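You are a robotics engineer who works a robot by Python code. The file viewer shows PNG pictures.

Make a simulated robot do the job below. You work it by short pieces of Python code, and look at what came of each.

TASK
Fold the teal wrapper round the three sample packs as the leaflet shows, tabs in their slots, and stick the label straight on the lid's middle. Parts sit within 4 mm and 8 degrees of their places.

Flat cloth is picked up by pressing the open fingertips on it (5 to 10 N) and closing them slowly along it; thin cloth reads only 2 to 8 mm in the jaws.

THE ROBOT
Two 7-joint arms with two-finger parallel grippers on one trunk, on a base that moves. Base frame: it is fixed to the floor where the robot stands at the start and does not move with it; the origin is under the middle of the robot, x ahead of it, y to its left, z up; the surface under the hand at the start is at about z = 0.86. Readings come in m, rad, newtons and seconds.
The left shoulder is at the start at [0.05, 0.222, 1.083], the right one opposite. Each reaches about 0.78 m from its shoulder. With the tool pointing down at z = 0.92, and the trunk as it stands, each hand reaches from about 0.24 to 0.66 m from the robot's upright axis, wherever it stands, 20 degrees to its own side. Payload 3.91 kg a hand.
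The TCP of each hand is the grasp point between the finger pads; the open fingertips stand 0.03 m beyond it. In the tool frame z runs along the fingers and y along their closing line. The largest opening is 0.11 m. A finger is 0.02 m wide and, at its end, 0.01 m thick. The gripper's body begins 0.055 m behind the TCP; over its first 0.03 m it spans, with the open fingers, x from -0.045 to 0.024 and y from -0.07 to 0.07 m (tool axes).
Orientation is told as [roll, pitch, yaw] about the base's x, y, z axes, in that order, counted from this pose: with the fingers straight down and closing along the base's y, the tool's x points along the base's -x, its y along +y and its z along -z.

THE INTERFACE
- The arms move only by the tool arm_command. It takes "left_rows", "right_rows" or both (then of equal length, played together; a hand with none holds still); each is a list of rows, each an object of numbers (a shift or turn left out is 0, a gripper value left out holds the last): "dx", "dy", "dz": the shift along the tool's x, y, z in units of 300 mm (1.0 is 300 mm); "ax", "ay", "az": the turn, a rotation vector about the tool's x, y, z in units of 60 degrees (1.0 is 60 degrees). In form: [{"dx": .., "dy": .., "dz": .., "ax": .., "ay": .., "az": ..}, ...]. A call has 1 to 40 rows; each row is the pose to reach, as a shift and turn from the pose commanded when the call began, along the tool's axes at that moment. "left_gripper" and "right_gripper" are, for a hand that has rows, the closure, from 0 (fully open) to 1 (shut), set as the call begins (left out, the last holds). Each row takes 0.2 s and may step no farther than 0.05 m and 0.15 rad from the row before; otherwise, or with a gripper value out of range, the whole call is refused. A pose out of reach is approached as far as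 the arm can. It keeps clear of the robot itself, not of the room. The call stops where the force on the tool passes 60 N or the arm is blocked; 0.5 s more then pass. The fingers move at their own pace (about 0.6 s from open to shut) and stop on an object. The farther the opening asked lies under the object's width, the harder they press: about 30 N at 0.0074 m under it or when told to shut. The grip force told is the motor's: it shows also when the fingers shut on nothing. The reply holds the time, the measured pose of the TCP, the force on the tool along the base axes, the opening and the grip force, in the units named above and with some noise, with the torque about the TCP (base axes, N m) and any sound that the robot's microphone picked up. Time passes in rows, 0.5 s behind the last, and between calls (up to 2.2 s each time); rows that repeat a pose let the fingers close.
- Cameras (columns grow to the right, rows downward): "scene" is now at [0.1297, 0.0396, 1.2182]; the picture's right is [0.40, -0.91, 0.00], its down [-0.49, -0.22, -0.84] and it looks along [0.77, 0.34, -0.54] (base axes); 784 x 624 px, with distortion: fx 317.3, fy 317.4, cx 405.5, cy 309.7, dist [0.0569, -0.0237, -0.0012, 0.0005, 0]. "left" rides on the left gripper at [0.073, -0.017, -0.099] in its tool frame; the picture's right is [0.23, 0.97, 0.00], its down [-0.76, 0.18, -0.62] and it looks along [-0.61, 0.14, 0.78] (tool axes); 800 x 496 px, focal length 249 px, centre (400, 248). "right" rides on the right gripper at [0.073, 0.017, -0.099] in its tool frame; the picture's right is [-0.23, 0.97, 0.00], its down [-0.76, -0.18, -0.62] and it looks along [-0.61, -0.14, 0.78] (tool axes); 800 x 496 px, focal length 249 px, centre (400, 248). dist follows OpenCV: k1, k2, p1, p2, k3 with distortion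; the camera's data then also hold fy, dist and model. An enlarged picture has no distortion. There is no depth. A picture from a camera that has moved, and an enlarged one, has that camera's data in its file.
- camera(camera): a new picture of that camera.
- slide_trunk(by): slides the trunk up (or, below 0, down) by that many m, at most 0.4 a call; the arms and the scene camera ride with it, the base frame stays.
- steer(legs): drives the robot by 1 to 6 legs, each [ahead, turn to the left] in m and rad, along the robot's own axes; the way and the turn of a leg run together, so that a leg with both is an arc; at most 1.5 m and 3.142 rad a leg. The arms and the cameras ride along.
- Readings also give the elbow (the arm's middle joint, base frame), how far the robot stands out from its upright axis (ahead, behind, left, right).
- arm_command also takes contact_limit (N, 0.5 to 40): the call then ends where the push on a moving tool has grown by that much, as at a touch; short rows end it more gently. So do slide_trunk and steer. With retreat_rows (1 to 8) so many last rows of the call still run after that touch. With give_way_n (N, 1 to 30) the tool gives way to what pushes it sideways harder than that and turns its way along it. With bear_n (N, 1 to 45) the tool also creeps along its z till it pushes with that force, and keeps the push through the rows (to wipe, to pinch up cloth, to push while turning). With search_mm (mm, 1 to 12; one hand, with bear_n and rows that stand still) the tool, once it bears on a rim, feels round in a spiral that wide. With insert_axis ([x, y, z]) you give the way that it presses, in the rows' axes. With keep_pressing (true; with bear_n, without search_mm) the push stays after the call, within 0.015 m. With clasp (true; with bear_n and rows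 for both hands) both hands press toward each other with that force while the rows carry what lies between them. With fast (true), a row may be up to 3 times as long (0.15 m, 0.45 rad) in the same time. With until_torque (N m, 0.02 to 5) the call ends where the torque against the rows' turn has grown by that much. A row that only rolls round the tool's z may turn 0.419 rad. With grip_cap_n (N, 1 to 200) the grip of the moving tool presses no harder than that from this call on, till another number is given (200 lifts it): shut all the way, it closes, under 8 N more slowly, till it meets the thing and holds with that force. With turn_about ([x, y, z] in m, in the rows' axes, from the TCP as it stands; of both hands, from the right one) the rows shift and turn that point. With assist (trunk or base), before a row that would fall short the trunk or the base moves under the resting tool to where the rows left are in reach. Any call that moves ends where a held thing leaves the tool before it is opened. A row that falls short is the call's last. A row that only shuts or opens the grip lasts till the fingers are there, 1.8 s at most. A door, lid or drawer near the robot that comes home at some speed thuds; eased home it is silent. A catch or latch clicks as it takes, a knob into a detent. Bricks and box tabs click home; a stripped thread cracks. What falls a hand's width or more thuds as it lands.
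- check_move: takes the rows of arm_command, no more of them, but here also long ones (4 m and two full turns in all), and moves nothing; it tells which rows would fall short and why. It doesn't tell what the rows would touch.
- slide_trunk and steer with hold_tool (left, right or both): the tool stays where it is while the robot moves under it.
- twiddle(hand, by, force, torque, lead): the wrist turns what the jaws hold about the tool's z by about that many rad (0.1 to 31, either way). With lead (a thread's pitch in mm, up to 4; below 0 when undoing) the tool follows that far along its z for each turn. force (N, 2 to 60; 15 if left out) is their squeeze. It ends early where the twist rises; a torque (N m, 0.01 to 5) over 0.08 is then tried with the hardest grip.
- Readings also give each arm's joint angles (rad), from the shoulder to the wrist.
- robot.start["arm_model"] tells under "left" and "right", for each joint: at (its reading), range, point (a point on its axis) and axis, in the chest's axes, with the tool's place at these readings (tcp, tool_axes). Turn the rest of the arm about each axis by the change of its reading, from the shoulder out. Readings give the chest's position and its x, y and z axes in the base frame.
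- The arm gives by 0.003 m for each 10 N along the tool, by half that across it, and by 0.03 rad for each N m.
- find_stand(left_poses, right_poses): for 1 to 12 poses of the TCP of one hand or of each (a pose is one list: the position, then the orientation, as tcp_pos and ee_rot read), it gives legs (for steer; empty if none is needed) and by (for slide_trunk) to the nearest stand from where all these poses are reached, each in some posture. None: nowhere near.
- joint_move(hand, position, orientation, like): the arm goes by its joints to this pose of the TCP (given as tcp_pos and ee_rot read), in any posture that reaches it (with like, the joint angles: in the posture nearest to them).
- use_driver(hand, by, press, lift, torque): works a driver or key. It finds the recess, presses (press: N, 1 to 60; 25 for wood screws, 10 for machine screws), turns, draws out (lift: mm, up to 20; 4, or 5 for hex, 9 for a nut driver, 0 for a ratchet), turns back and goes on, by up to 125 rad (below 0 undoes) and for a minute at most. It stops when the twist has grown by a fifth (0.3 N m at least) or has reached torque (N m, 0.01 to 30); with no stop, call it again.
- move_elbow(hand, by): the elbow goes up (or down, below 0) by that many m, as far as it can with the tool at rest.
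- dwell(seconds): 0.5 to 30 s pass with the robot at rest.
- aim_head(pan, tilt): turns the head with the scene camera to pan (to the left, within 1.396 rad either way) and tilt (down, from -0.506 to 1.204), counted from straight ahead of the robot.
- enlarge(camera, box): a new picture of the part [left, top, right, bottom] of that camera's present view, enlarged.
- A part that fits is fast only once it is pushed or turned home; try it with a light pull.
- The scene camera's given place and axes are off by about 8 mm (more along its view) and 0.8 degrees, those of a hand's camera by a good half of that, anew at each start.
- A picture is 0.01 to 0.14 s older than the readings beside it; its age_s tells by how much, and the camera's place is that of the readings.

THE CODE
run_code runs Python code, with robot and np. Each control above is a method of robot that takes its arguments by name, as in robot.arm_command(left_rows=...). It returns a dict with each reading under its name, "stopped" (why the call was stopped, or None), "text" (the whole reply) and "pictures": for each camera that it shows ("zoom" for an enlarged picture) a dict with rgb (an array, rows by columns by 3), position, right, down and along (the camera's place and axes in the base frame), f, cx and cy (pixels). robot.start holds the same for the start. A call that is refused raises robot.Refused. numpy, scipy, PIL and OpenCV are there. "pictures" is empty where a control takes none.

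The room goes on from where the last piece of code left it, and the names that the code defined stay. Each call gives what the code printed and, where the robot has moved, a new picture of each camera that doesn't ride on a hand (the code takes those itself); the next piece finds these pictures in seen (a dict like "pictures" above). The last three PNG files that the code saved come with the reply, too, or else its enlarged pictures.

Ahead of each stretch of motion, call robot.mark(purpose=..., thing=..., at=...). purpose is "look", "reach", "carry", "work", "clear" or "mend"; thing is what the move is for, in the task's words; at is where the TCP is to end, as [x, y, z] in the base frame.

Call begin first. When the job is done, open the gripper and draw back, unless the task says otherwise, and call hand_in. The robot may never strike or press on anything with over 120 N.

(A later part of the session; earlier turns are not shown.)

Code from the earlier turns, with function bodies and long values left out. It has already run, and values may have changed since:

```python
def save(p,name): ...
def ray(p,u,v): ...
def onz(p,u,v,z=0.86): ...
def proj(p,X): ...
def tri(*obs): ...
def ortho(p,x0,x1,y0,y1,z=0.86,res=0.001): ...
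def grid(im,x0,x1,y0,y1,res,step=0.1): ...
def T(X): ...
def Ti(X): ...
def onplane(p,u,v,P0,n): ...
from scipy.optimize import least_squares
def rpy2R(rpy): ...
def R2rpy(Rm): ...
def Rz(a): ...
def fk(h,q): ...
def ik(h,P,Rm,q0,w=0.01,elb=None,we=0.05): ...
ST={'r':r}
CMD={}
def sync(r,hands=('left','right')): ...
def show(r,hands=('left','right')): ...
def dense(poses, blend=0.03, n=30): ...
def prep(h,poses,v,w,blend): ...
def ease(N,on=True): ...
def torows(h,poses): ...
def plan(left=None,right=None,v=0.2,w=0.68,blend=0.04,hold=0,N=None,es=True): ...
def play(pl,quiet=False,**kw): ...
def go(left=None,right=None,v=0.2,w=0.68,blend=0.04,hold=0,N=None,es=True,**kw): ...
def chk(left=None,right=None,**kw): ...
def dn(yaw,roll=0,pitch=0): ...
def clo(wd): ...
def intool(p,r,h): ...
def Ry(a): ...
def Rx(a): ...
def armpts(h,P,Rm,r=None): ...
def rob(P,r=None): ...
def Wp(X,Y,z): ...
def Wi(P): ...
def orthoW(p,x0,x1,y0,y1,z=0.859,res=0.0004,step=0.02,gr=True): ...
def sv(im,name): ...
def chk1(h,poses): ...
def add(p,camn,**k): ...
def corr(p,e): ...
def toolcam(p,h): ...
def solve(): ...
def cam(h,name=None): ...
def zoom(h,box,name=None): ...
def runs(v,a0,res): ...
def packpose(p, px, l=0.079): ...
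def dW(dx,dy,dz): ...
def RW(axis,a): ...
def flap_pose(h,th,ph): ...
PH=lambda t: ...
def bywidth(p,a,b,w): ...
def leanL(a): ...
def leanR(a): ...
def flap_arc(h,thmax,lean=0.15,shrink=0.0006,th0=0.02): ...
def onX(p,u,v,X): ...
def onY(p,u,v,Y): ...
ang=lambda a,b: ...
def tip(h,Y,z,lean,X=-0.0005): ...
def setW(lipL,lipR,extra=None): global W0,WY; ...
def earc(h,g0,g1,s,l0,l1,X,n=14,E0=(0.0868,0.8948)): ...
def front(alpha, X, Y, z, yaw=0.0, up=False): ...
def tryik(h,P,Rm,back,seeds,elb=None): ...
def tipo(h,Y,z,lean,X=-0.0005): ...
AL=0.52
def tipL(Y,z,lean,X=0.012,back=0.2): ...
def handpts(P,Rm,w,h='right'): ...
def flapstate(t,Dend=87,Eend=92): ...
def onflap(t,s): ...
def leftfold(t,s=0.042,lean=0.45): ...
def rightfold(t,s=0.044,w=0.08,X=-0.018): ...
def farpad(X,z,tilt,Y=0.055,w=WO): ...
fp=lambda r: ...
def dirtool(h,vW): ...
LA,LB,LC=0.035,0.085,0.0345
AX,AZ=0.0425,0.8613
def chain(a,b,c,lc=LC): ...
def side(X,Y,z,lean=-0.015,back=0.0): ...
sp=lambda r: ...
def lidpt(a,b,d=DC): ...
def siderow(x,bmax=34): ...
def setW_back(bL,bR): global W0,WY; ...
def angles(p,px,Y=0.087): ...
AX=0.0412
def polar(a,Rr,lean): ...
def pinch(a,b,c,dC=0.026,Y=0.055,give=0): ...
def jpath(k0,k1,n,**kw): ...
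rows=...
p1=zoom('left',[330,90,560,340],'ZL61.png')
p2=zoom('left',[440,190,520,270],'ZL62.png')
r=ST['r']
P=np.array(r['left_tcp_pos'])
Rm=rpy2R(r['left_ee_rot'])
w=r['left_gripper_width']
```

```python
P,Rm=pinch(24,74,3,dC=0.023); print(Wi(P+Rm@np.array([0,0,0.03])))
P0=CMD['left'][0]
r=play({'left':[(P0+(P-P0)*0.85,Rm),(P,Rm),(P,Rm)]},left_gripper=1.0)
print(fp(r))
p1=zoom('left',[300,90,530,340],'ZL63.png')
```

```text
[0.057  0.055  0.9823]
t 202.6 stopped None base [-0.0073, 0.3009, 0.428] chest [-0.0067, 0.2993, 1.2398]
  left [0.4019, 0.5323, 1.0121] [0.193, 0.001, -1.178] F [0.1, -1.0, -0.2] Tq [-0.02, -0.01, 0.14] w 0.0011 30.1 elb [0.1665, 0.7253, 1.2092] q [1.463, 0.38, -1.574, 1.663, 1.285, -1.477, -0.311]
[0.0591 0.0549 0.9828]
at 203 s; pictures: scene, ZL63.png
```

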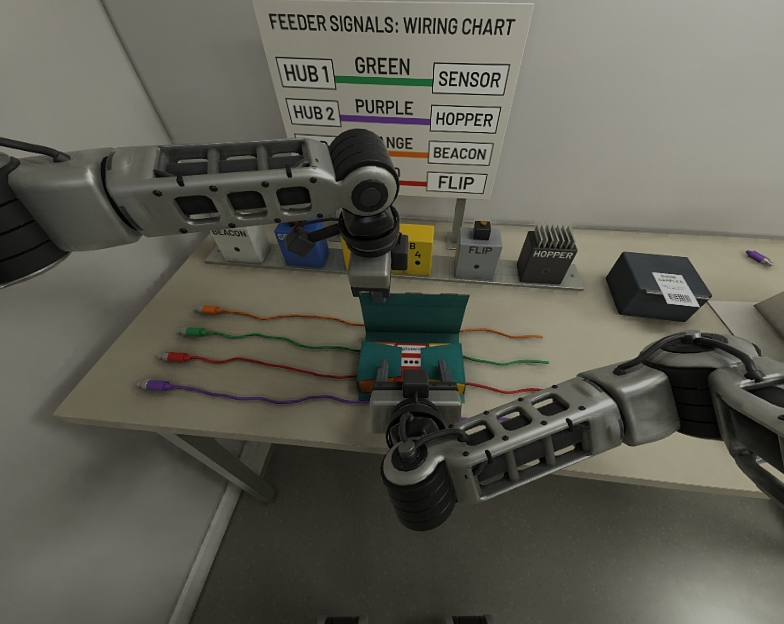

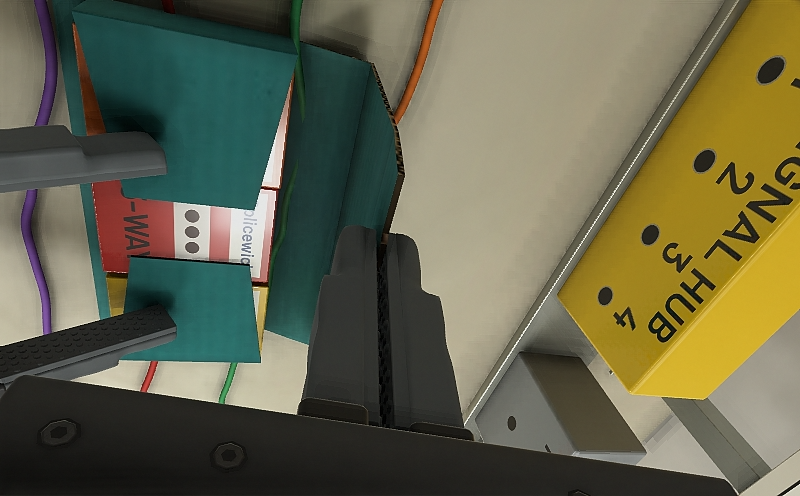

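```python
zs=zoom('scene',[400,270,500,350],'ZS63.png')
angles(p1,[(300,42),(374,62),(398,125),(404,174)],0.0873)
for a,b,c in [(24,74,3),(28,70,3),(20,78,3)]:
    B_,C_,E_=chain(a,b,c)
    print(a,b,c,B_,C_,E_)
    print('  L',[np.round(proj(p1,Wp(q[0],0.0873,q[1]))) for q in ([AX,AZ],B_,C_,E_)])
    print('  S',[np.round(proj(zs,Wp(q[0],-0.0873,q[1]))) for q in ([AX,AZ],B_,C_,E_)])
```

```text
[0.0416 0.0873 0.8603]
   [0.0748 0.0873 0.8692]
   [0.0661 0.0873 0.9535]
   [0.0584 0.0873 0.9928]
dirs [ 15.   95.8 101.2] lengths [0.0343, 0.0848, 0.04]
24 74 3 [0.0732 0.8755] [0.0613 0.9597] [0.0548 0.9936]
  L [array([299.,  42.]), array([373.,  65.]), array([388., 130.]), array([392., 173.])]
  S [array([471., 647.]), array([467., 500.]), array([525., 302.]), array([553., 213.])]
28 70 3 [0.0721 0.8777] [0.0603 0.9619] [0.0537 0.9958]
  L [array([299.,  42.]), array([372.,  66.]), array([386., 132.]), array([389., 177.])]
  S [array([471., 647.]), array([468., 498.]), array([527., 299.]), array([556., 209.])]
20 78 3 [0.0741 0.8733] [0.0623 0.9574] [0.0557 0.9913]
  L [array([299.,  42.]), array([374.,  64.]), array([389., 127.]), array([393., 170.])]
  S [array([471., 647.]), array([465., 503.]), array([522., 306.]), array([551., 217.])]
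at 203 s; pictures: ZS63.png
```

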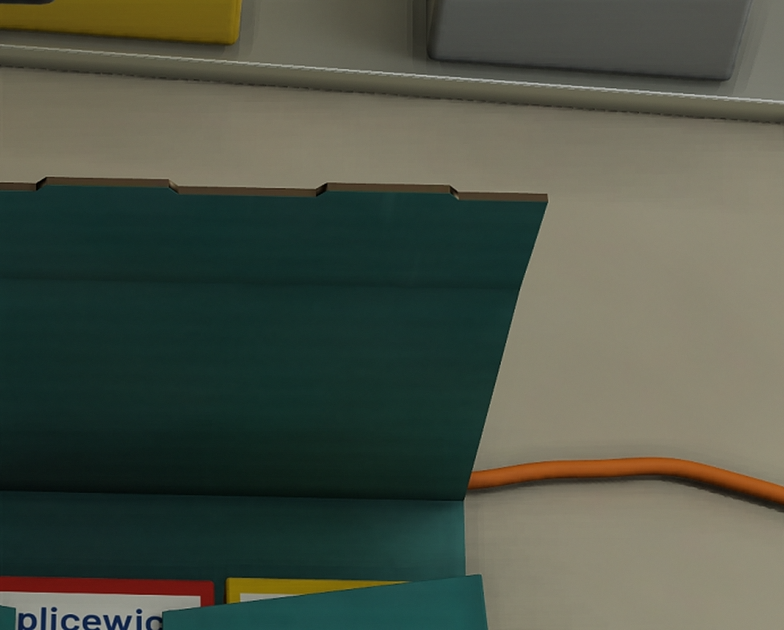

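```python
DC=0.024
kA=(80,44,-18)
poses=jpath((23,72,6),kA,8,dC=DC)
robot.mark(purpose='work',thing="wrapper's back wall",at=[float(x) for x in poses[-1][0]])
r=go(left=poses,v=0.07,w=0.4,blend=0.005)
print(fp(r), r['right_wrist_force'])
p1=zoom('left',[300,90,530,340],'ZL64.png')
zs=zoom('scene',[330,270,490,410],'ZS64.png')
B_,C_,E_=chain(*kA)
print('  L',[np.round(proj(p1,Wp(q[0],0.0873,q[1]))) for q in ([AX,AZ],B_,C_,E_)])
print('  S',[np.round(proj(zs,Wp(q[0],-0.0873,q[1]))) for q in ([AX,AZ],B_,C_,E_)])
```

```text
t 204.4 stopped None base [-0.0073, 0.3009, 0.428] chest [-0.0064, 0.2992, 1.2398]
  left [0.342, 0.5071, 1.0185] [0.284, -0.001, -1.18] F [3.1, -1.1, -0.6] Tq [0.1, -0.16, 0.24] w 0.0011 29.8 elb [0.1545, 0.7401, 1.2084] q [1.463, 0.452, -1.592, 2.005, 1.171, -1.536, -0.045]
[-0.0033  0.0545  0.9899] [0.8, -0.3, 17.5]
  L [array([401.,  59.]), array([437.,  82.]), array([387., 127.]), array([391., 169.])]
  S [array([616., 371.]), array([627., 308.]), array([669., 299.]), array([689., 259.])]
at 204 s; pictures: scene, ZL64.png, ZS64.png
```

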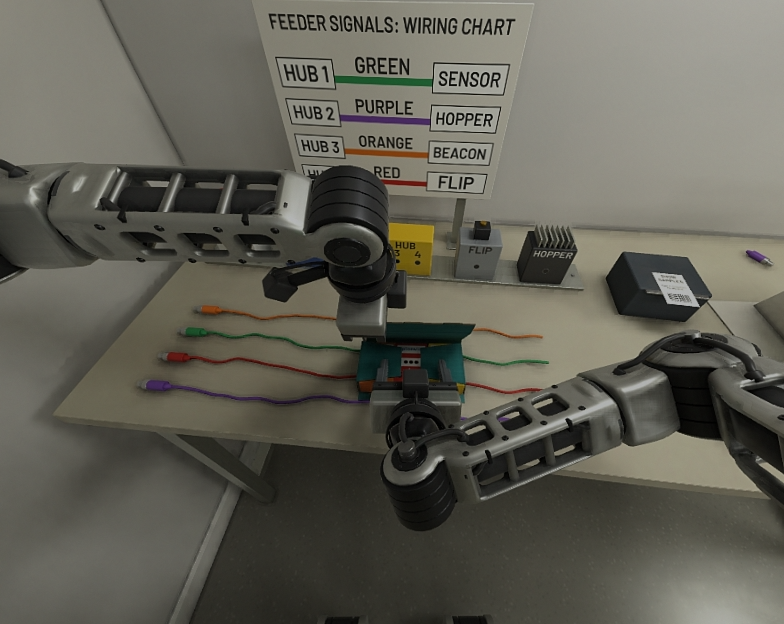

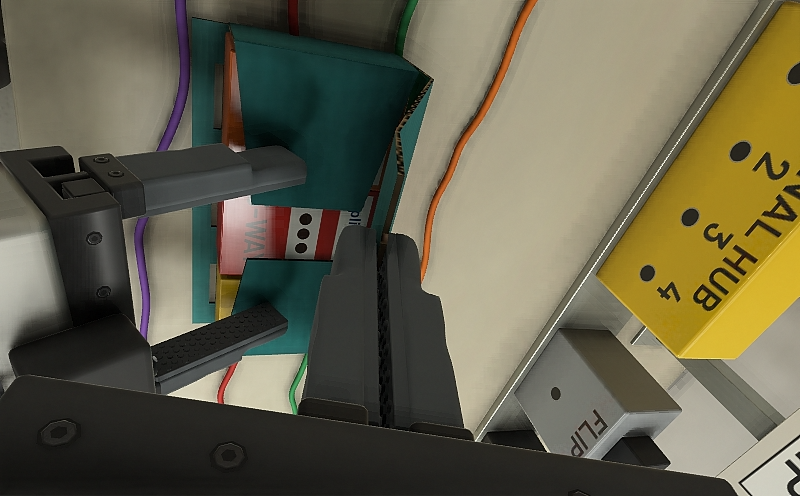

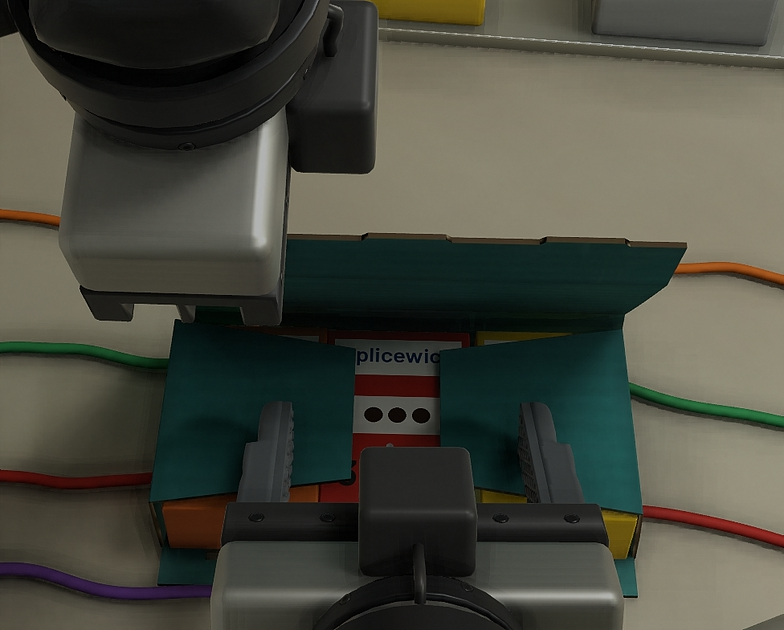

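```python
kM=(42,37,28); kC=(11,31,100)
poses=jpath(kA,kM,5,dC=DC)+jpath(kM,kC,7,dC=DC)
robot.mark(purpose='work',thing="wrapper's front flap",at=[float(x) for x in poses[-1][0]])
r=go(left=poses,v=0.09,w=0.45,blend=0.005)
print(fp(r), r['right_wrist_force'])
p1=zoom('left',[300,70,530,320],'ZL65.png')
zs=zoom('scene',[330,260,490,400],'ZS65.png')
B_,C_,E_=chain(*kC)
print('  L',[np.round(proj(p1,Wp(q[0],0.0873,q[1]))) for q in ([AX,AZ],B_,C_,E_)])
print('  S',[np.round(proj(zs,Wp(q[0],-0.0873,q[1]))) for q in ([AX,AZ],B_,C_,E_)])
```

```text
t 207.7 stopped None base [-0.0073, 0.3009, 0.428] chest [-0.0057, 0.2992, 1.2381]
  left [0.4438, 0.5492, 0.9594] [0.905, -0.003, -1.181] F [-0.4, -0.2, -0.1] Tq [-0.07, 0.04, 0.0] w 0.0011 29.8 elb [0.1544, 0.7242, 1.1614] q [1.319, 0.394, -1.831, 1.805, 0.307, -1.302, 0.155]
[0.1219 0.0544 0.9413] [0.6, -0.5, 16.4]
  L [array([-85., 104.]), array([ 87., 109.]), array([392., 164.]), array([396., 207.])]
  S [array([617., 412.]), array([612., 335.]), array([617., 131.]), array([630., 141.])]
at 208 s; pictures: scene, ZL65.png, ZS65.png
```

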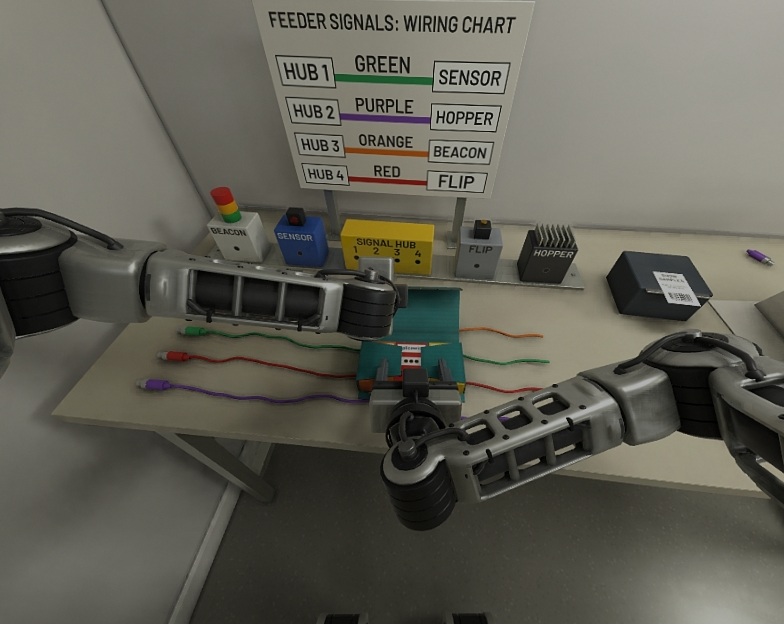

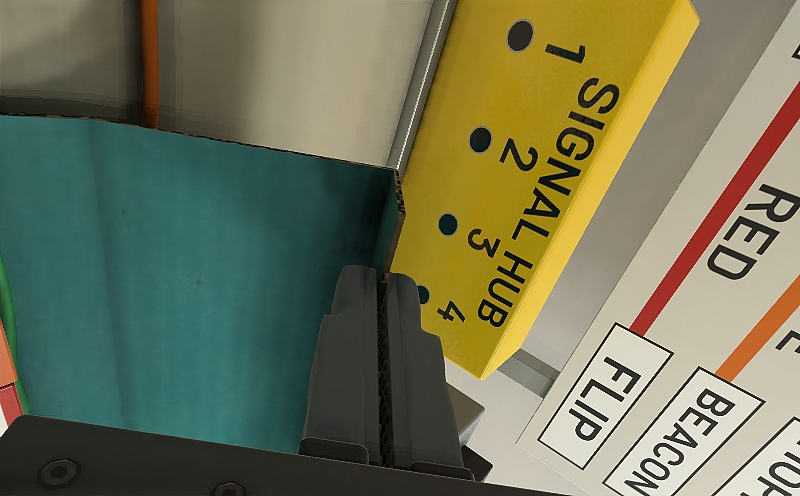

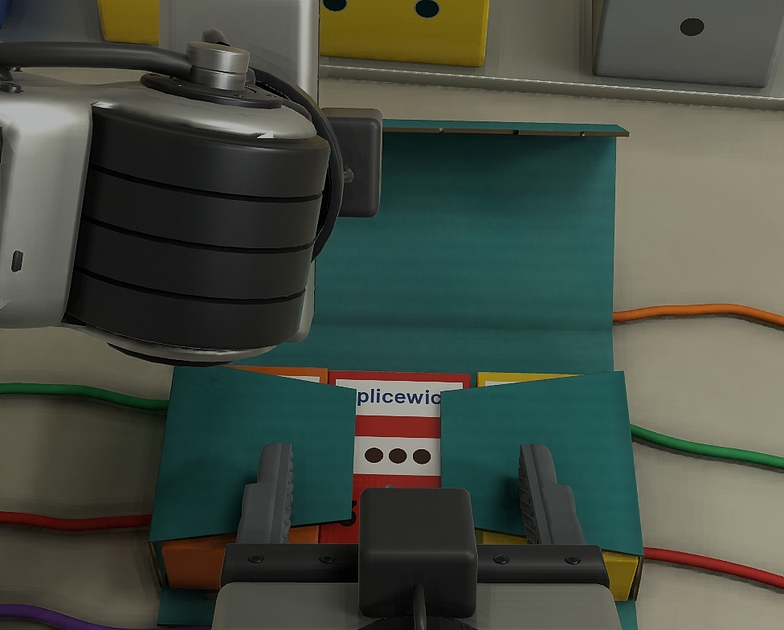

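```python
kR=(36,38,50)
poses=jpath(kC,kR,6,dC=DC)
P,Rm=poses[-1]
robot.mark(purpose='work',thing="wrapper's lid",at=[float(x) for x in P])
r=go(left=poses,v=0.1,w=0.5,blend=0.005)
print(fp(r))
def tipd(X,z,psi,Y=0.055):
    Rm=RW('y',-(np.radians(psi)-np.pi/2))@leanL(0)
    return (Wp(X,Y,z)-Rm@np.array([0,0,0.03]),Rm)
p1=zoom('left',[300,70,530,320],'ZL66.png')
```

```text
t 209.1 stopped None base [-0.0073, 0.3009, 0.428] chest [-0.0055, 0.2989, 1.238]
  left [0.4124, 0.5383, 1.009] [0.59, -0.004, -1.181] F [1.6, -3.6, -0.6] Tq [0.03, 0.09, 0.07] w 0.0011 30.4 elb [0.1557, 0.7368, 1.2013] q [1.445, 0.433, -1.674, 1.89, 0.82, -1.398, -0.049]
[0.0819 0.0563 0.9844]
at 209 s; pictures: scene, ZL66.png
```

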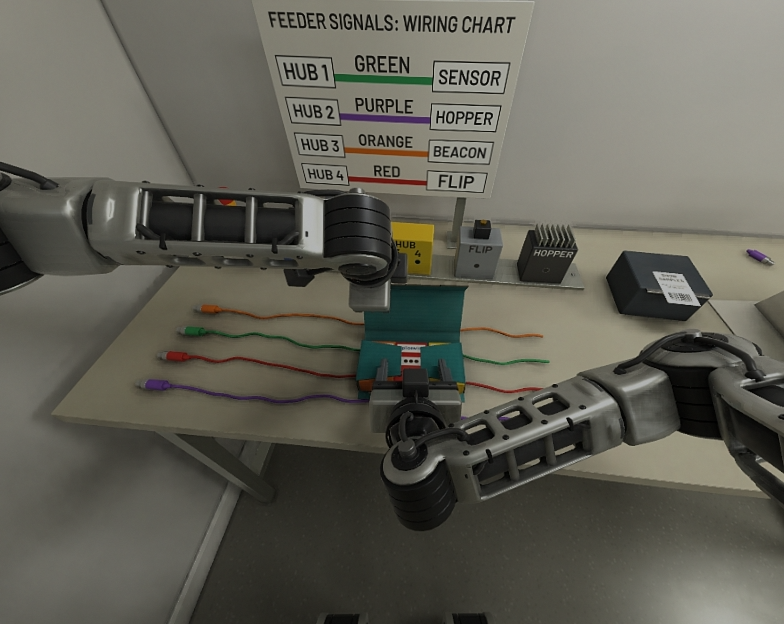

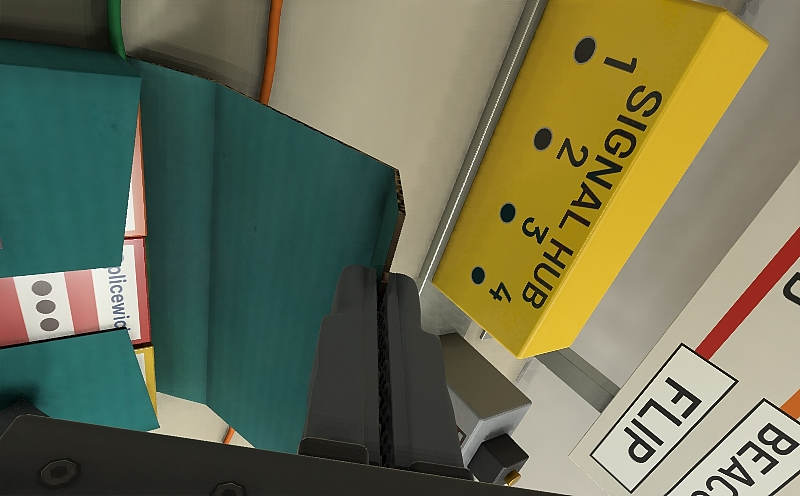

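```python
P0,R0_=CMD['left']
way=[tipd(0.064,1.018,118),tipd(0.080,1.022,105),tipd(0.112,1.005,88)]
pl=plan(left=way,v=0.12,w=0.55,blend=0.015)
pl['left']=[(P0,R0_)]+pl['left']
robot.mark(purpose='clear',thing="wrapper's front flap",at=[float(x) for x in way[-1][0]])
r=play(pl,left_gripper=clo(0.042))
p1=zoom('left',[280,70,510,320],'ZL67.png')
zs=zoom('scene',[330,260,490,400],'ZS67.png')
```

```text
t 211.6 stopped None base [-0.0073, 0.3009, 0.428] chest [-0.0057, 0.2992, 1.2384]
  left [0.4594, 0.5559, 1.0348] [-0.037, 0.001, -1.185] F [-1.1, 0.2, 0.6] Tq [0.01, 0.0, -0.03] w 0.0419 0.2 elb [0.2025, 0.6775, 1.223] q [1.504, 0.178, -1.503, 1.096, 1.515, -1.618, -0.696]
at 212 s; pictures: scene, ZL67.png, ZS67.png
```

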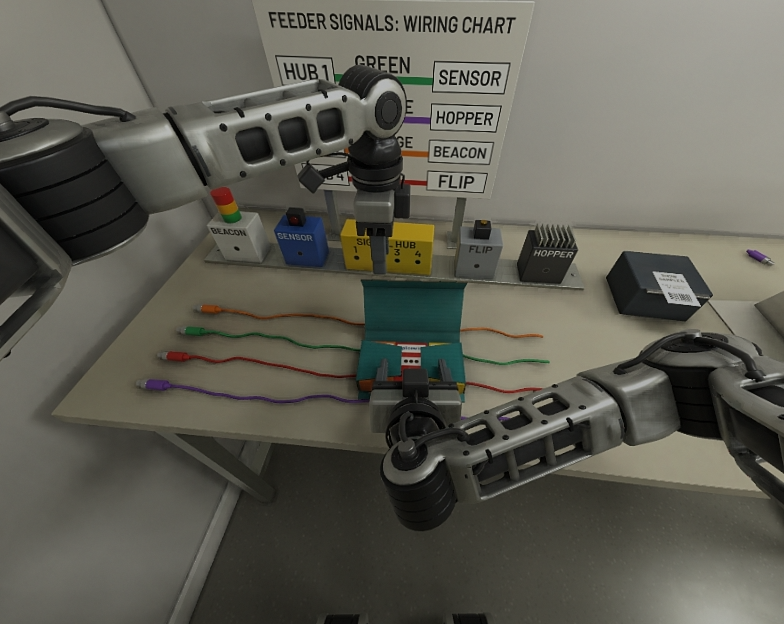

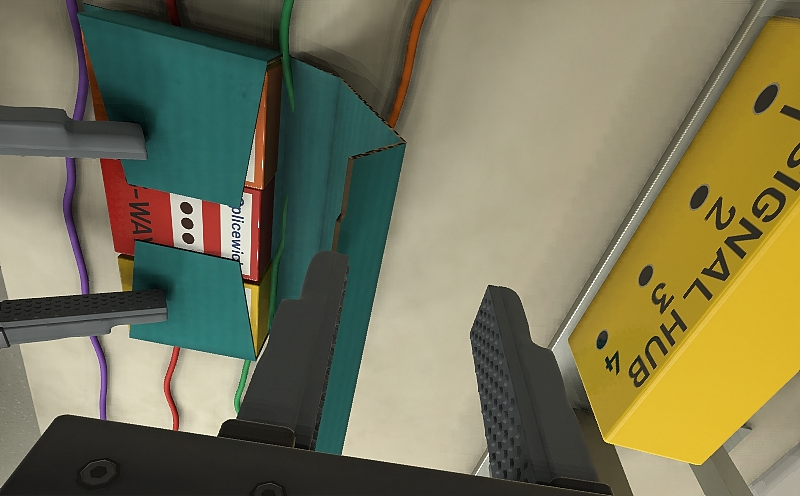

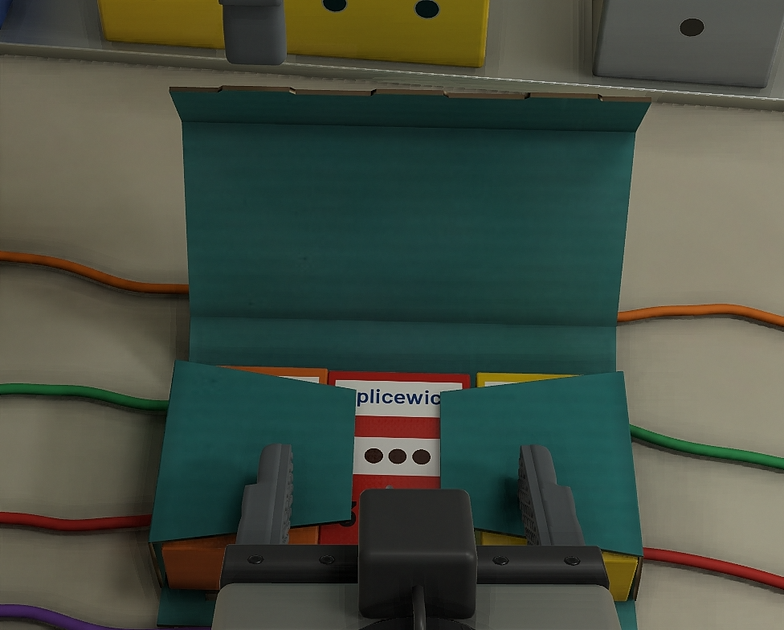

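```python
for nm,a,b in [('B',(341,80),(191,318)),('C',(405,142),(183,121)),('E',(350,158),(169,88))]:
    X,e=tri((p1,*a),(zs,*b)); print(nm,Wi(X),e)
angles(zs,[(616,327),(635,132),(651,100)],-0.0873)
angles(zs,[(191,318),(183,121),(169,88)],0.0873)
angles(p1,[(283,54),(341,80),(405,142),(350,158)],0.0873)
def fitchain(obs,x0=(35,35,55)):
    def f(k):
        B_,C_,E_=chain(*k); d={'B':B_,'C':C_,'E':E_}; e=[]
        for p,nm,Y,uv in obs: e+=list(proj(p,Wp(d[nm][0],Y,d[nm][1]))-np.array(uv))
        return e
    s=least_squares(f,x0); print(s.x.round(1),np.round(s.fun,0)); return s.x
k=fitchain([(p1,'B',0.0873,(341,80)),(p1,'C',0.0873,(405,142)),(p1,'E',0.0873,(350,158)),(zs,'B',0.0873,(191,318)),(zs,'C',0.0873,(183,121)),(zs,'E',0.0873,(169,88)),(zs,'B',-0.0873,(616,327)),(zs,'C',-0.0873,(635,132)),(zs,'E',-0.0873,(651,100))])
print(chain(*k))
```

```text
B [0.0691 0.0869 0.8815] [0.0002, 0.0002]
C [0.1031 0.0872 0.9605] [0.0005, 0.0005]
E [0.0881 0.0875 0.9919] [0.0005, 0.0005]
   [ 0.0723 -0.0873  0.8778]
   [ 0.1071 -0.0873  0.9562]
   [ 0.0923 -0.0873  0.9873]
dirs [ 66.1 115.3] lengths [0.0857, 0.0344]
   [0.07   0.0873 0.8801]
   [0.1062 0.0873 0.9578]
   [0.0894 0.0873 0.9909]
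dirs [ 65.  116.8] lengths [0.0856, 0.0372]
   [0.0368 0.0873 0.8588]
   [0.0695 0.0873 0.8846]
   [0.1029 0.0873 0.9592]
   [0.0878 0.0873 0.9898]
dirs [ 38.3  65.9 116.3] lengths [0.0416, 0.0817, 0.0342]
[36.5 30.  49.1] [ 0. -1.  1.  1.  1.  2. -1. -2. -1.  1. -0.  2.  2. -1.  2. -0.  3. -0.]
(array([0.0693, 0.8821]), array([0.1031, 0.9601]), array([0.0882, 0.9912]))
at 212 s; pictures: none, as the robot has not moved
```

```python
def u(d): d=np.radians(d); return np.array([np.cos(d),np.sin(d)])
def nb(d): d=np.radians(d); return np.array([np.sin(d),-np.cos(d)])
FH=0.0102; RR=0.003; DL=0.071
def lidtip(a,b,psi,Y=0.0,gap=0.0):
    # shut fingertips on the lid's outer face; no-slip, rolling over the tip
    th=a+b; B_,C_,_=chain(a,b,0)
    if th<=psi:
        q=C_+(FH+0.001+gap)*nb(psi)-(LB-DL)*u(psi)
    elif th-psi<=90:
        cen=B_+(DL+RR-RR*np.radians(th-psi)*0)*u(th)+(RR+0.001+gap)*nb(th)
        q=cen+(FH-RR)*nb(psi)-RR*u(psi)
    else:
        cen=B_+(DL+RR-2*(FH-RR))*u(th)+(RR+0.001+gap)*nb(th)
        q=cen-(FH-RR)*nb(psi)-RR*u(psi)
    return tipd(q[0],q[1],psi,Y)
tp=lambda r,h='left': Wi(np.array(r[h+'_tcp_pos'])+rpy2R(r[h+'_ee_rot'])@np.array([0,0,0.03]))
ks=[(36.5,30,88),(42,35,88),(48,40,88),(54,45,85),(60,50,82),(66,54,79),(71,59,77),(75,63,75)]
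way=[tipd(0.124,0.975,88,0.02),tipd(0.123,0.948,88,0.0)]+[lidtip(*k) for k in ks]
for P,Rm in way: print(Wi(P+Rm@np.array([0,0,0.03])))
chk(left=way,v=0.09,w=0.5,blend=0.006)
for k in [(80,72,74),(85,82,73),(89,88,72),(90,90,72)]:
    P,Rm=lidtip(*k); print(k,Wi(P+Rm@np.array([0,0,0.03])), chain(k[0],k[1],49))
```

```text
[0.124 0.02  0.975]
[0.123 0.    0.948]
[0.1139 0.     0.9457]
[0.097  0.     0.9532]
[ 0.0783 -0.      0.9579]
[ 0.0611 -0.      0.9597]
[ 0.0439 -0.      0.9585]
[ 0.0284 -0.      0.955 ]
[0.0144 0.     0.9491]
[0.0041 0.     0.9428]
rows [13]
every row is in reach
(80, 72, 74) [-0.0101 -0.      0.9292] (array([0.0473, 0.8958]), array([-0.0278,  0.9357]), array([-0.06  ,  0.9233]))
(85, 82, 73) [-0.0207 -0.      0.9127] (array([0.0443, 0.8962]), array([-0.0386,  0.9153]), array([-0.0665,  0.895 ]))
(89, 88, 72) [-0.0253 -0.      0.9028] (array([0.0418, 0.8963]), array([-0.0431,  0.9007]), array([-0.067 ,  0.8759]))
(90, 90, 72) [-0.0262  0.      0.8997] (array([0.0412, 0.8963]), array([-0.0438,  0.8963]), array([-0.0664,  0.8703]))
at 212 s; pictures: scene
```

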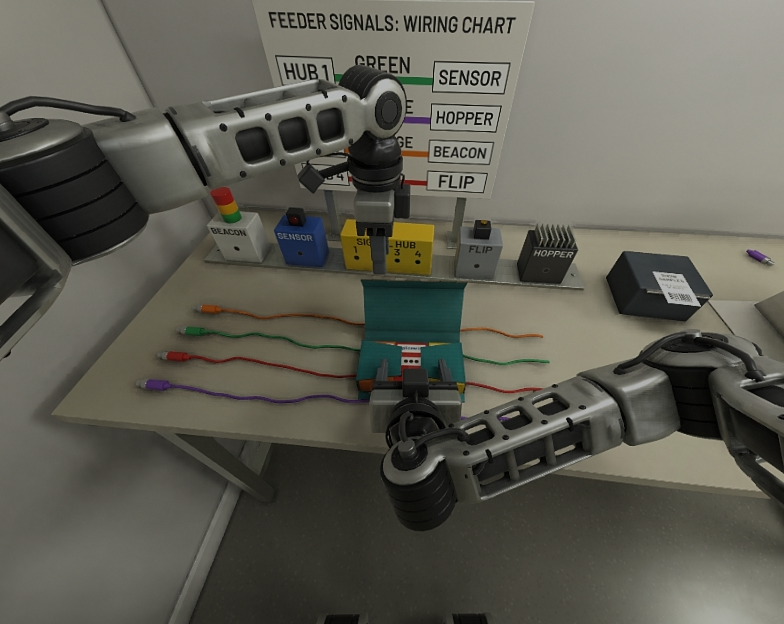

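```python
way=[tipd(0.125,0.992,88,0.04),tipd(0.125,0.965,88,0.012),tipd(0.122,0.947,88,0.0)]
robot.mark(purpose='reach',thing="wrapper's lid",at=[float(x) for x in way[-1][0]])
r=go(left=way,v=0.11,w=0.5,blend=0.01,left_gripper=1.0)
print(tp(r))
way=[lidtip(*k) for k in ks]
robot.mark(purpose='work',thing="wrapper's lid",at=[float(x) for x in way[-1][0]])
r=go(left=way,v=0.08,w=0.5,blend=0.004)
print(tp(r), r['right_wrist_force'])
p1=zoom('left',[250,40,530,320],'ZL68.png')
p2=cam('right','R68.png')
B_,C_,E_=chain(75,63,49)
print('  L',[np.round(proj(p1,Wp(q[0],0.0873,q[1]))) for q in ([AX,AZ],B_,C_,E_)])
```

```text
t 213.0 stopped None base [-0.0073, 0.3009, 0.428] chest [-0.0056, 0.2991, 1.2384]
  left [0.4887, 0.5083, 0.9771] [-0.035, 0.003, -1.186] F [-0.2, 0.2, -0.1] Tq [-0.01, 0.01, -0.01] w 0.0 21.5 elb [0.226, 0.6162, 1.1916] q [1.41, -0.044, -1.532, 0.819, 1.447, -1.52, -0.749]
[ 0.1228 -0.0003  0.9471]
t 215.3 stopped None base [-0.0073, 0.3009, 0.428] chest [-0.0064, 0.2997, 1.2371]
  left [0.3846, 0.4673, 0.972] [-0.261, -0.001, -1.182] F [0.1, 1.3, 1.0] Tq [0.01, -0.02, 0.01] w 0.0 20.0 elb [0.1999, 0.6609, 1.1738] q [1.349, 0.134, -1.525, 1.285, 1.592, -1.639, -0.457]
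[0.0042 0.0014 0.943 ] [-0.7, 0.0, 17.4]
  L [array([613.,  55.]), array([652.,  62.]), array([417., -17.]), array([285., -53.])]
at 215 s; pictures: scene, ZL68.png, R68.png
```

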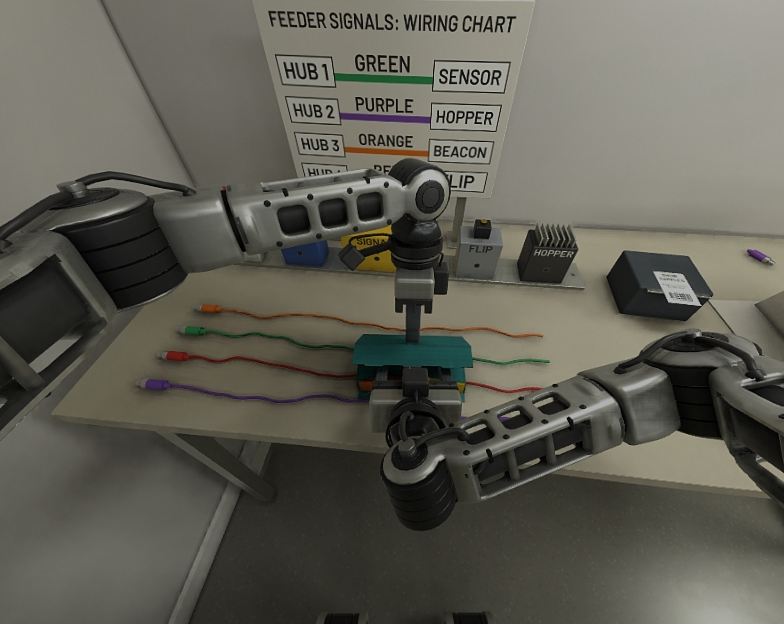

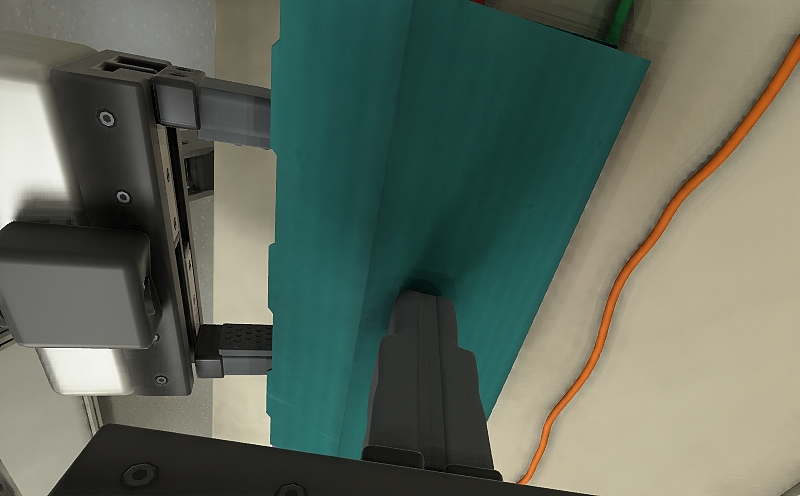

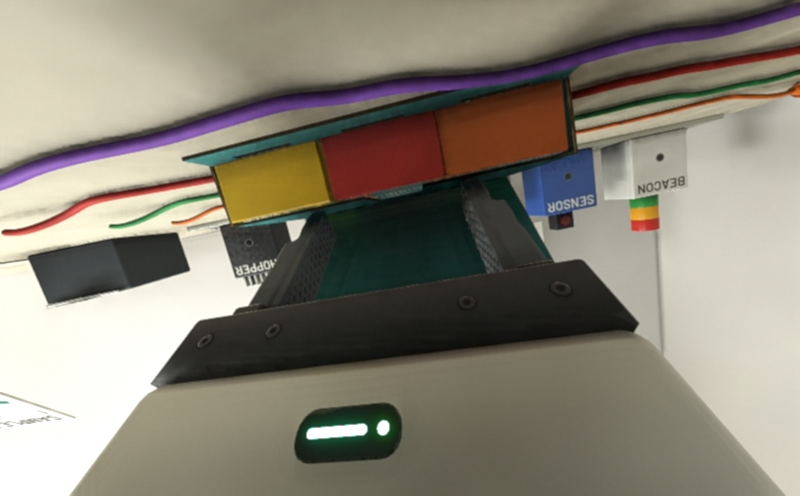

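```python
r=ST['r']
lo=lambda r: Wi(np.array(r['right_tcp_pos'])+rpy2R(r['right_ee_rot'])@np.array([0.0098,0,0.03]))
print(lo(r), Wi(CMD['right'][0]+CMD['right'][1]@np.array([0.0098,0,0.03])), R2rpy(CMD['right'][1]), r['right_ee_rot'], R2rpy(front(AL,0,0,0)[1]))
Y1=-0.003
way=[front(AL,-0.024,Y1,0.909),front(AL,-0.05,Y1,0.918),front(AL,-0.094,Y1,0.905),front(AL,-0.092,Y1,0.875),front(AL,-0.075,Y1,0.868),front(AL,-0.054,Y1,0.865)]
print(chk1('right',way))
print(r['text'])
```

```text
[-0.0176 -0.0004  0.8944] [-0.0176 -0.0016  0.8939] [ 0.001 -1.075  0.42 ] [0.002, -1.072, 0.42] [-0.     -1.0508  0.392 ]
every row is in reach
clock: 215.3
left_tcp_pos: [0.3846, 0.4673, 0.972]
left_ee_rot: [-0.261, -0.001, -1.182]
left_wrist_force: [0.1, 1.3, 1.0]
left_wrist_torque: [0.01, -0.02, 0.01]
left_gripper_width: 0.0
left_gripper_force: 20.0
left_joint angles: [1.349, 0.134, -1.525, 1.285, 1.592, -1.639, -0.457]
left_elbow: [0.1999, 0.6609, 1.1738]
right_tcp_pos: [0.3383, 0.4454, 0.9174]
right_ee_rot: [0.002, -1.072, 0.42]
right_wrist_force: [-0.7, 0.0, 17.4]
right_still pressing with: 16
right_wrist_torque: [-0.07, -0.43, 0.01]
right_gripper_width: 0.0797
right_gripper_force: 0.2
right_joint angles: [0.939, 0.272, -1.897, 2.002, -0.215, -1.784, 1.852]
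right_elbow: [0.3698, 0.1586, 1.0611]
left joints allow a turn about the tool's z of: [2.443, -3.491]
trunk travel left (down, up): [-0.48, 0.002]
robot x, y, heading: [-0.0073, 0.3009, 0.428]
stands out: [0.527, 0.293, 0.303, 0.344]
chest position: [-0.0064, 0.2997, 1.2371]
chest axes: [[0.9099, 0.4147, 0.001], [-0.4147, 0.9099, -0.0001], [-0.001, -0.0004, 1.0]]
head pan, tilt: [0.002, 0.85]
at 215 s; pictures: scene
```

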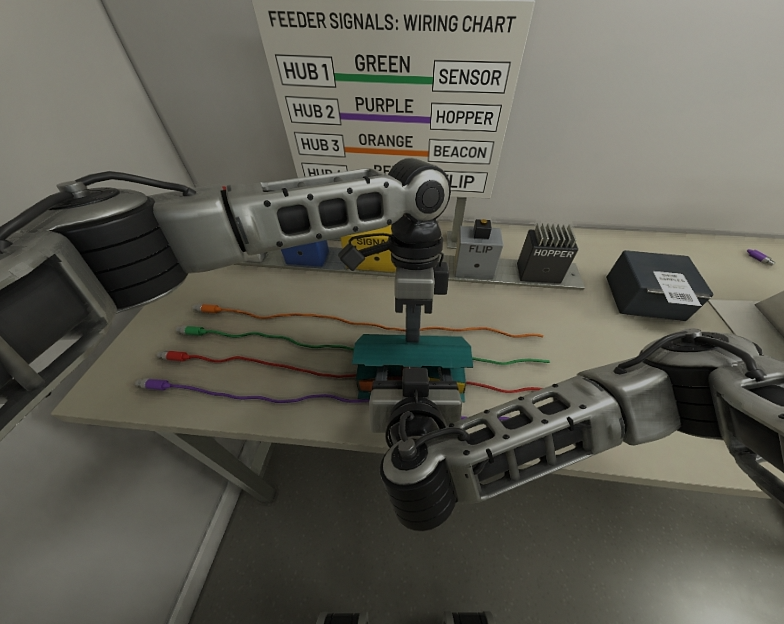

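```python
r=ST['r']; sync(r,('right',))
P,Rm=CMD['right']; CMD['right']=(P+np.array([0,0,-0.003]),RW('y',0.013)@Rm)
Y1=0.0
way=[front(AL,-0.023,Y1,0.907),front(AL,-0.048,Y1,0.914),front(AL,-0.080,Y1,0.908),front(AL,-0.094,Y1,0.885)]
robot.mark(purpose='clear',thing="wrapper's side flaps",at=[float(x) for x in way[-1][0]])
r=go(right=way,v=0.07,blend=0.008)
print(lo(r),tp(r),r['left_wrist_force'])
p2=zoom('right',[130,40,650,340],'ZR69.png')
zs=zoom('scene',[330,290,490,420],'ZS69.png')
```

```text
t 217.3 stopped None base [-0.0073, 0.3009, 0.428] chest [-0.0051, 0.2995, 1.2376]
  right [0.2714, 0.4158, 0.9083] [-0.002, -1.043, 0.399] F [-0.1, 0.6, -0.8] Tq [0.0, 0.0, -0.01] w 0.0797 0.0 elb [0.34, 0.1729, 1.0287] q [0.829, 0.194, -1.991, 2.079, -0.29, -2.0, 1.897]
[-0.0914 -0.0028  0.8847] [0.0062 0.001  0.9436] [1.3, -0.1, 1.0]
at 217 s; pictures: scene, ZR69.png, ZS69.png
```

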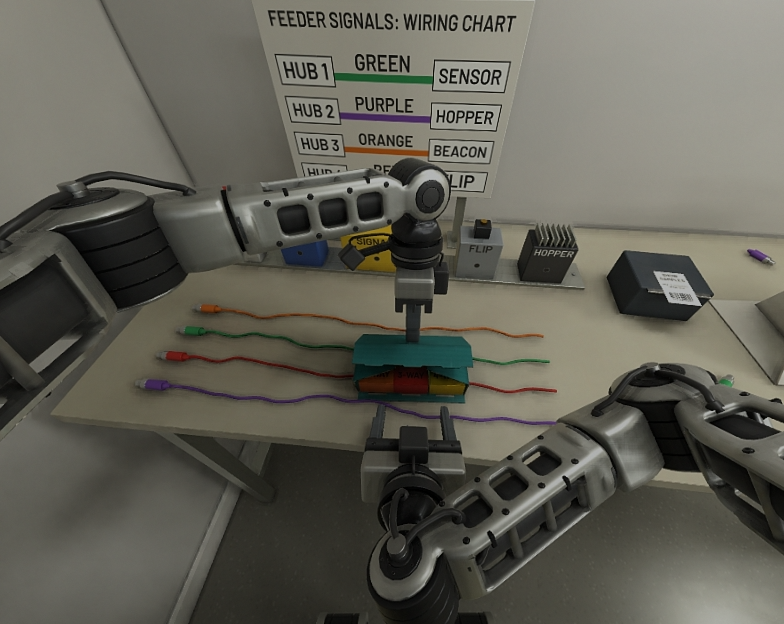

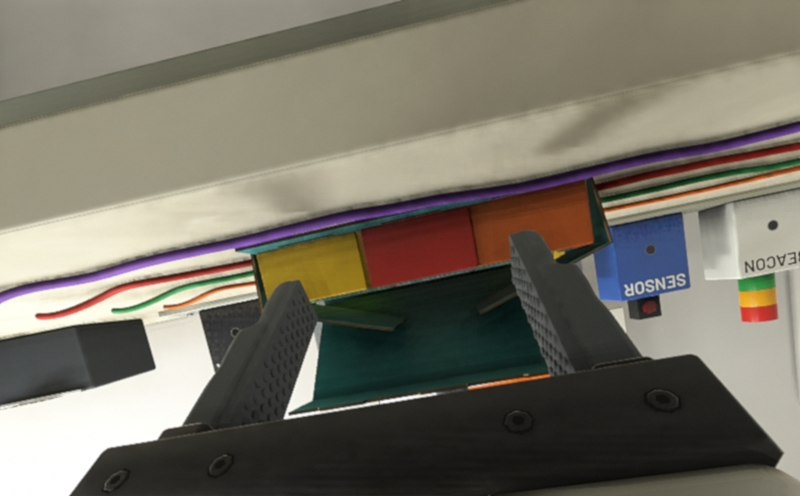

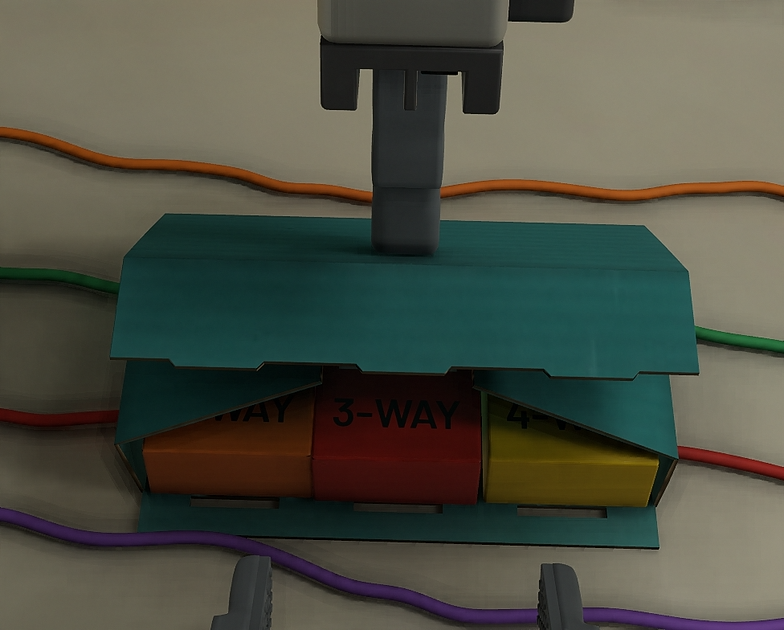

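```python
print(Wi(onz(zs,137,532,0.8619)),Wi(onz(zs,659,547,0.8619)))
for uv in [(191,498),(191,507),(279,500),(279,509),(354,503),(442,515),(518,507),(607,519)]: print(Wi(onz(zs,*uv,0.8619)))
sync(ST['r'],('right',))
ks2=[(79,69,74),(83,76,72),(86,82,70),(89,87,68)]
way=[lidtip(*k) for k in ks2]
for P,Rm in way: print(Wi(P+Rm@np.array([0,0,0.03])))
robot.mark(purpose='work',thing="wrapper's lid",at=[float(x) for x in way[-1][0]])
r=go(left=way,v=0.05,w=0.4,blend=0.003,hold=1)
print(tp(r))
p2=zoom('right',[130,40,650,340],'ZR70.png')
zs=zoom('scene',[330,290,490,420],'ZS70.png')
p1=cam('left','L70.png')
```

```text
[-0.0573  0.0876  0.8619] [-0.0576 -0.0863  0.8619]
[-0.0445  0.0709  0.8619]
[-0.0478  0.0705  0.8619]
[-0.0444  0.041   0.8619]
[-0.0476  0.0407  0.8619]
[-0.0447  0.0155  0.8619]
[-0.0483 -0.0143  0.8619]
[-0.0446 -0.04    0.8619]
[-0.0481 -0.0698  0.8619]
[-0.0067  0.      0.9334]
[-0.0163  0.      0.9212]
[-0.0216  0.      0.9122]
[-0.0252  0.      0.9044]
t 219.0 stopped None base [-0.0073, 0.3009, 0.428] chest [-0.0058, 0.2998, 1.2379]
  left [0.3619, 0.458, 0.9332] [-0.383, -0.002, -1.181] F [0.0, 1.0, 0.9] Tq [0.0, -0.01, -0.05] w 0.0 20.9 elb [0.1973, 0.6564, 1.1498] q [1.269, 0.122, -1.562, 1.244, 1.635, -1.627, -0.483]
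[-0.0238  0.0015  0.9054]
at 219 s; pictures: scene, ZR70.png, ZS70.png, L70.png
```

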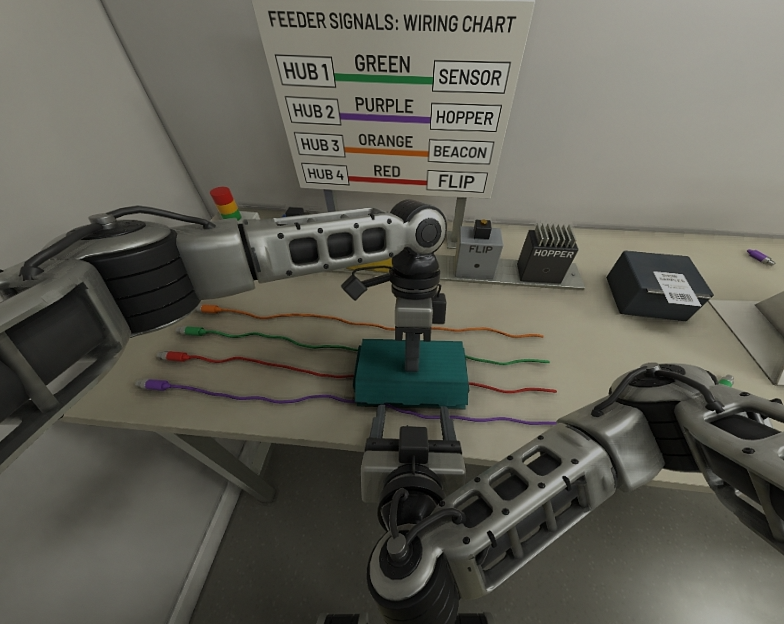

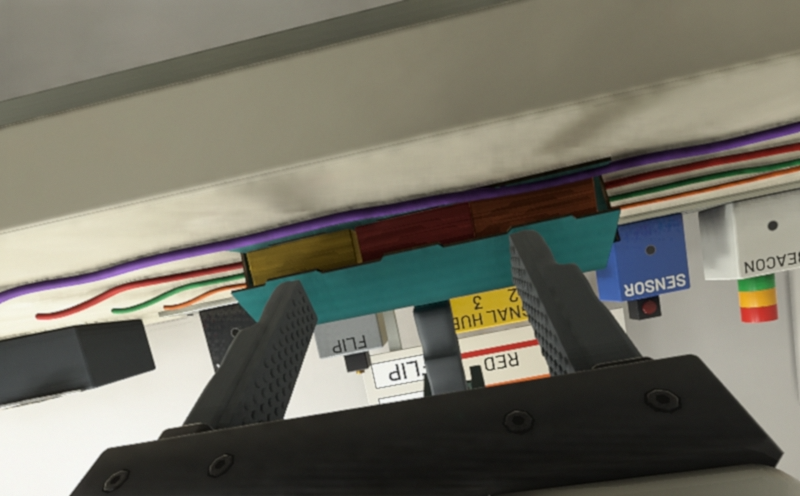

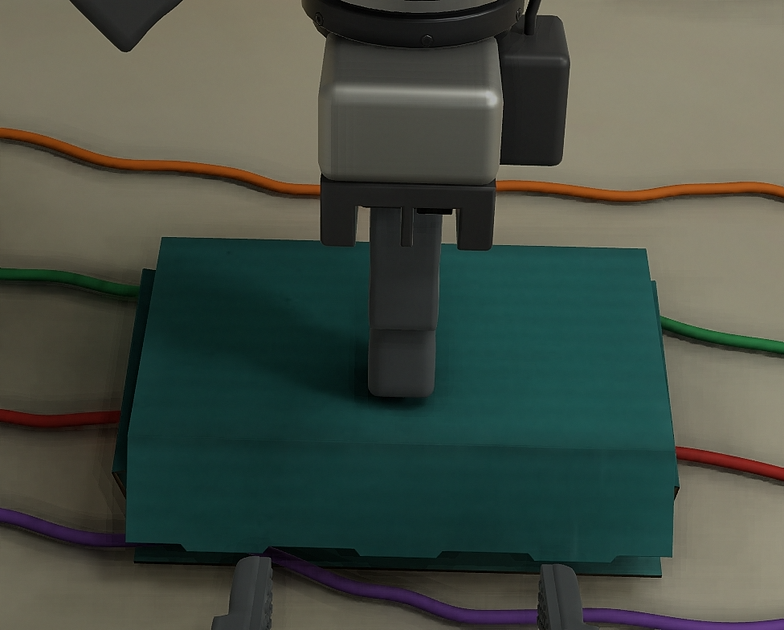

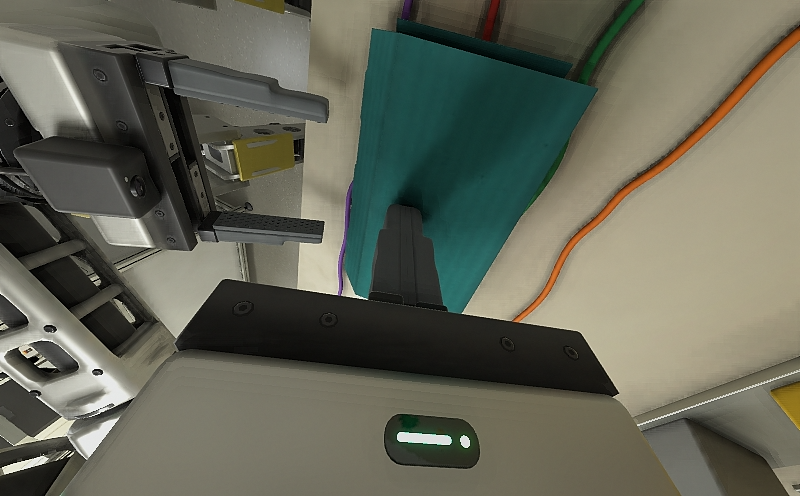

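```python
print('lip',Wi(onz(zs,134,562,0.8619)),Wi(onz(zs,662,576,0.8619)))
zl=zoom('left',[340,0,620,130],'ZL70.png')
for nm,a,b in [('B',(598,87),(161,237)),('E',(372,29),(127,543))]:
    X,e=tri((p1,*a),(zs,*b)); print(nm,Wi(X),e)
X,e=tri((p2,620,209),(zs,127,543)); print('E left',Wi(X),e)
X,e=tri((p2,232,292),(zs,672,557)); print('E right',Wi(X),e)
X,e=tri((p2,611,158),(zs,134,562)); print('lip left',Wi(X),e)
angles(zs,[(161,237),(128,437),(127,543)],0.0875)
angles(zs,[(646,249),(676,448),(672,557)],-0.0868)
zr=zoom('right',[440,120,560,220],'ZR71.png')
zs2=zoom('scene',[345,360,405,415],'ZS71.png')
```

```text
lip [-0.0677  0.0874  0.8619] [-0.0676 -0.0864  0.8619]
B [0.0397 0.0872 0.8961] [0.0004, 0.0004]
E [-0.0701  0.0864  0.8815] [0.0008, 0.0008]
E left [-0.0702  0.0865  0.8821] [0.0006, 0.0006]
E right [-0.0703 -0.087   0.8815] [0.0006, 0.0006]
lip left [-0.067   0.087   0.8609] [0.0006, 0.0006]
   [0.0392 0.0875 0.8966]
   [-0.045   0.0875  0.9043]
   [-0.0693  0.0875  0.8795]
dirs [174.8 225.7] lengths [0.0846, 0.0347]
   [ 0.0416 -0.0868  0.893 ]
   [-0.0444 -0.0868  0.9052]
   [-0.0693 -0.0868  0.8799]
dirs [171.9 225.5] lengths [0.0869, 0.0355]
at 219 s; pictures: ZL70.png, ZR71.png, ZS71.png
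```

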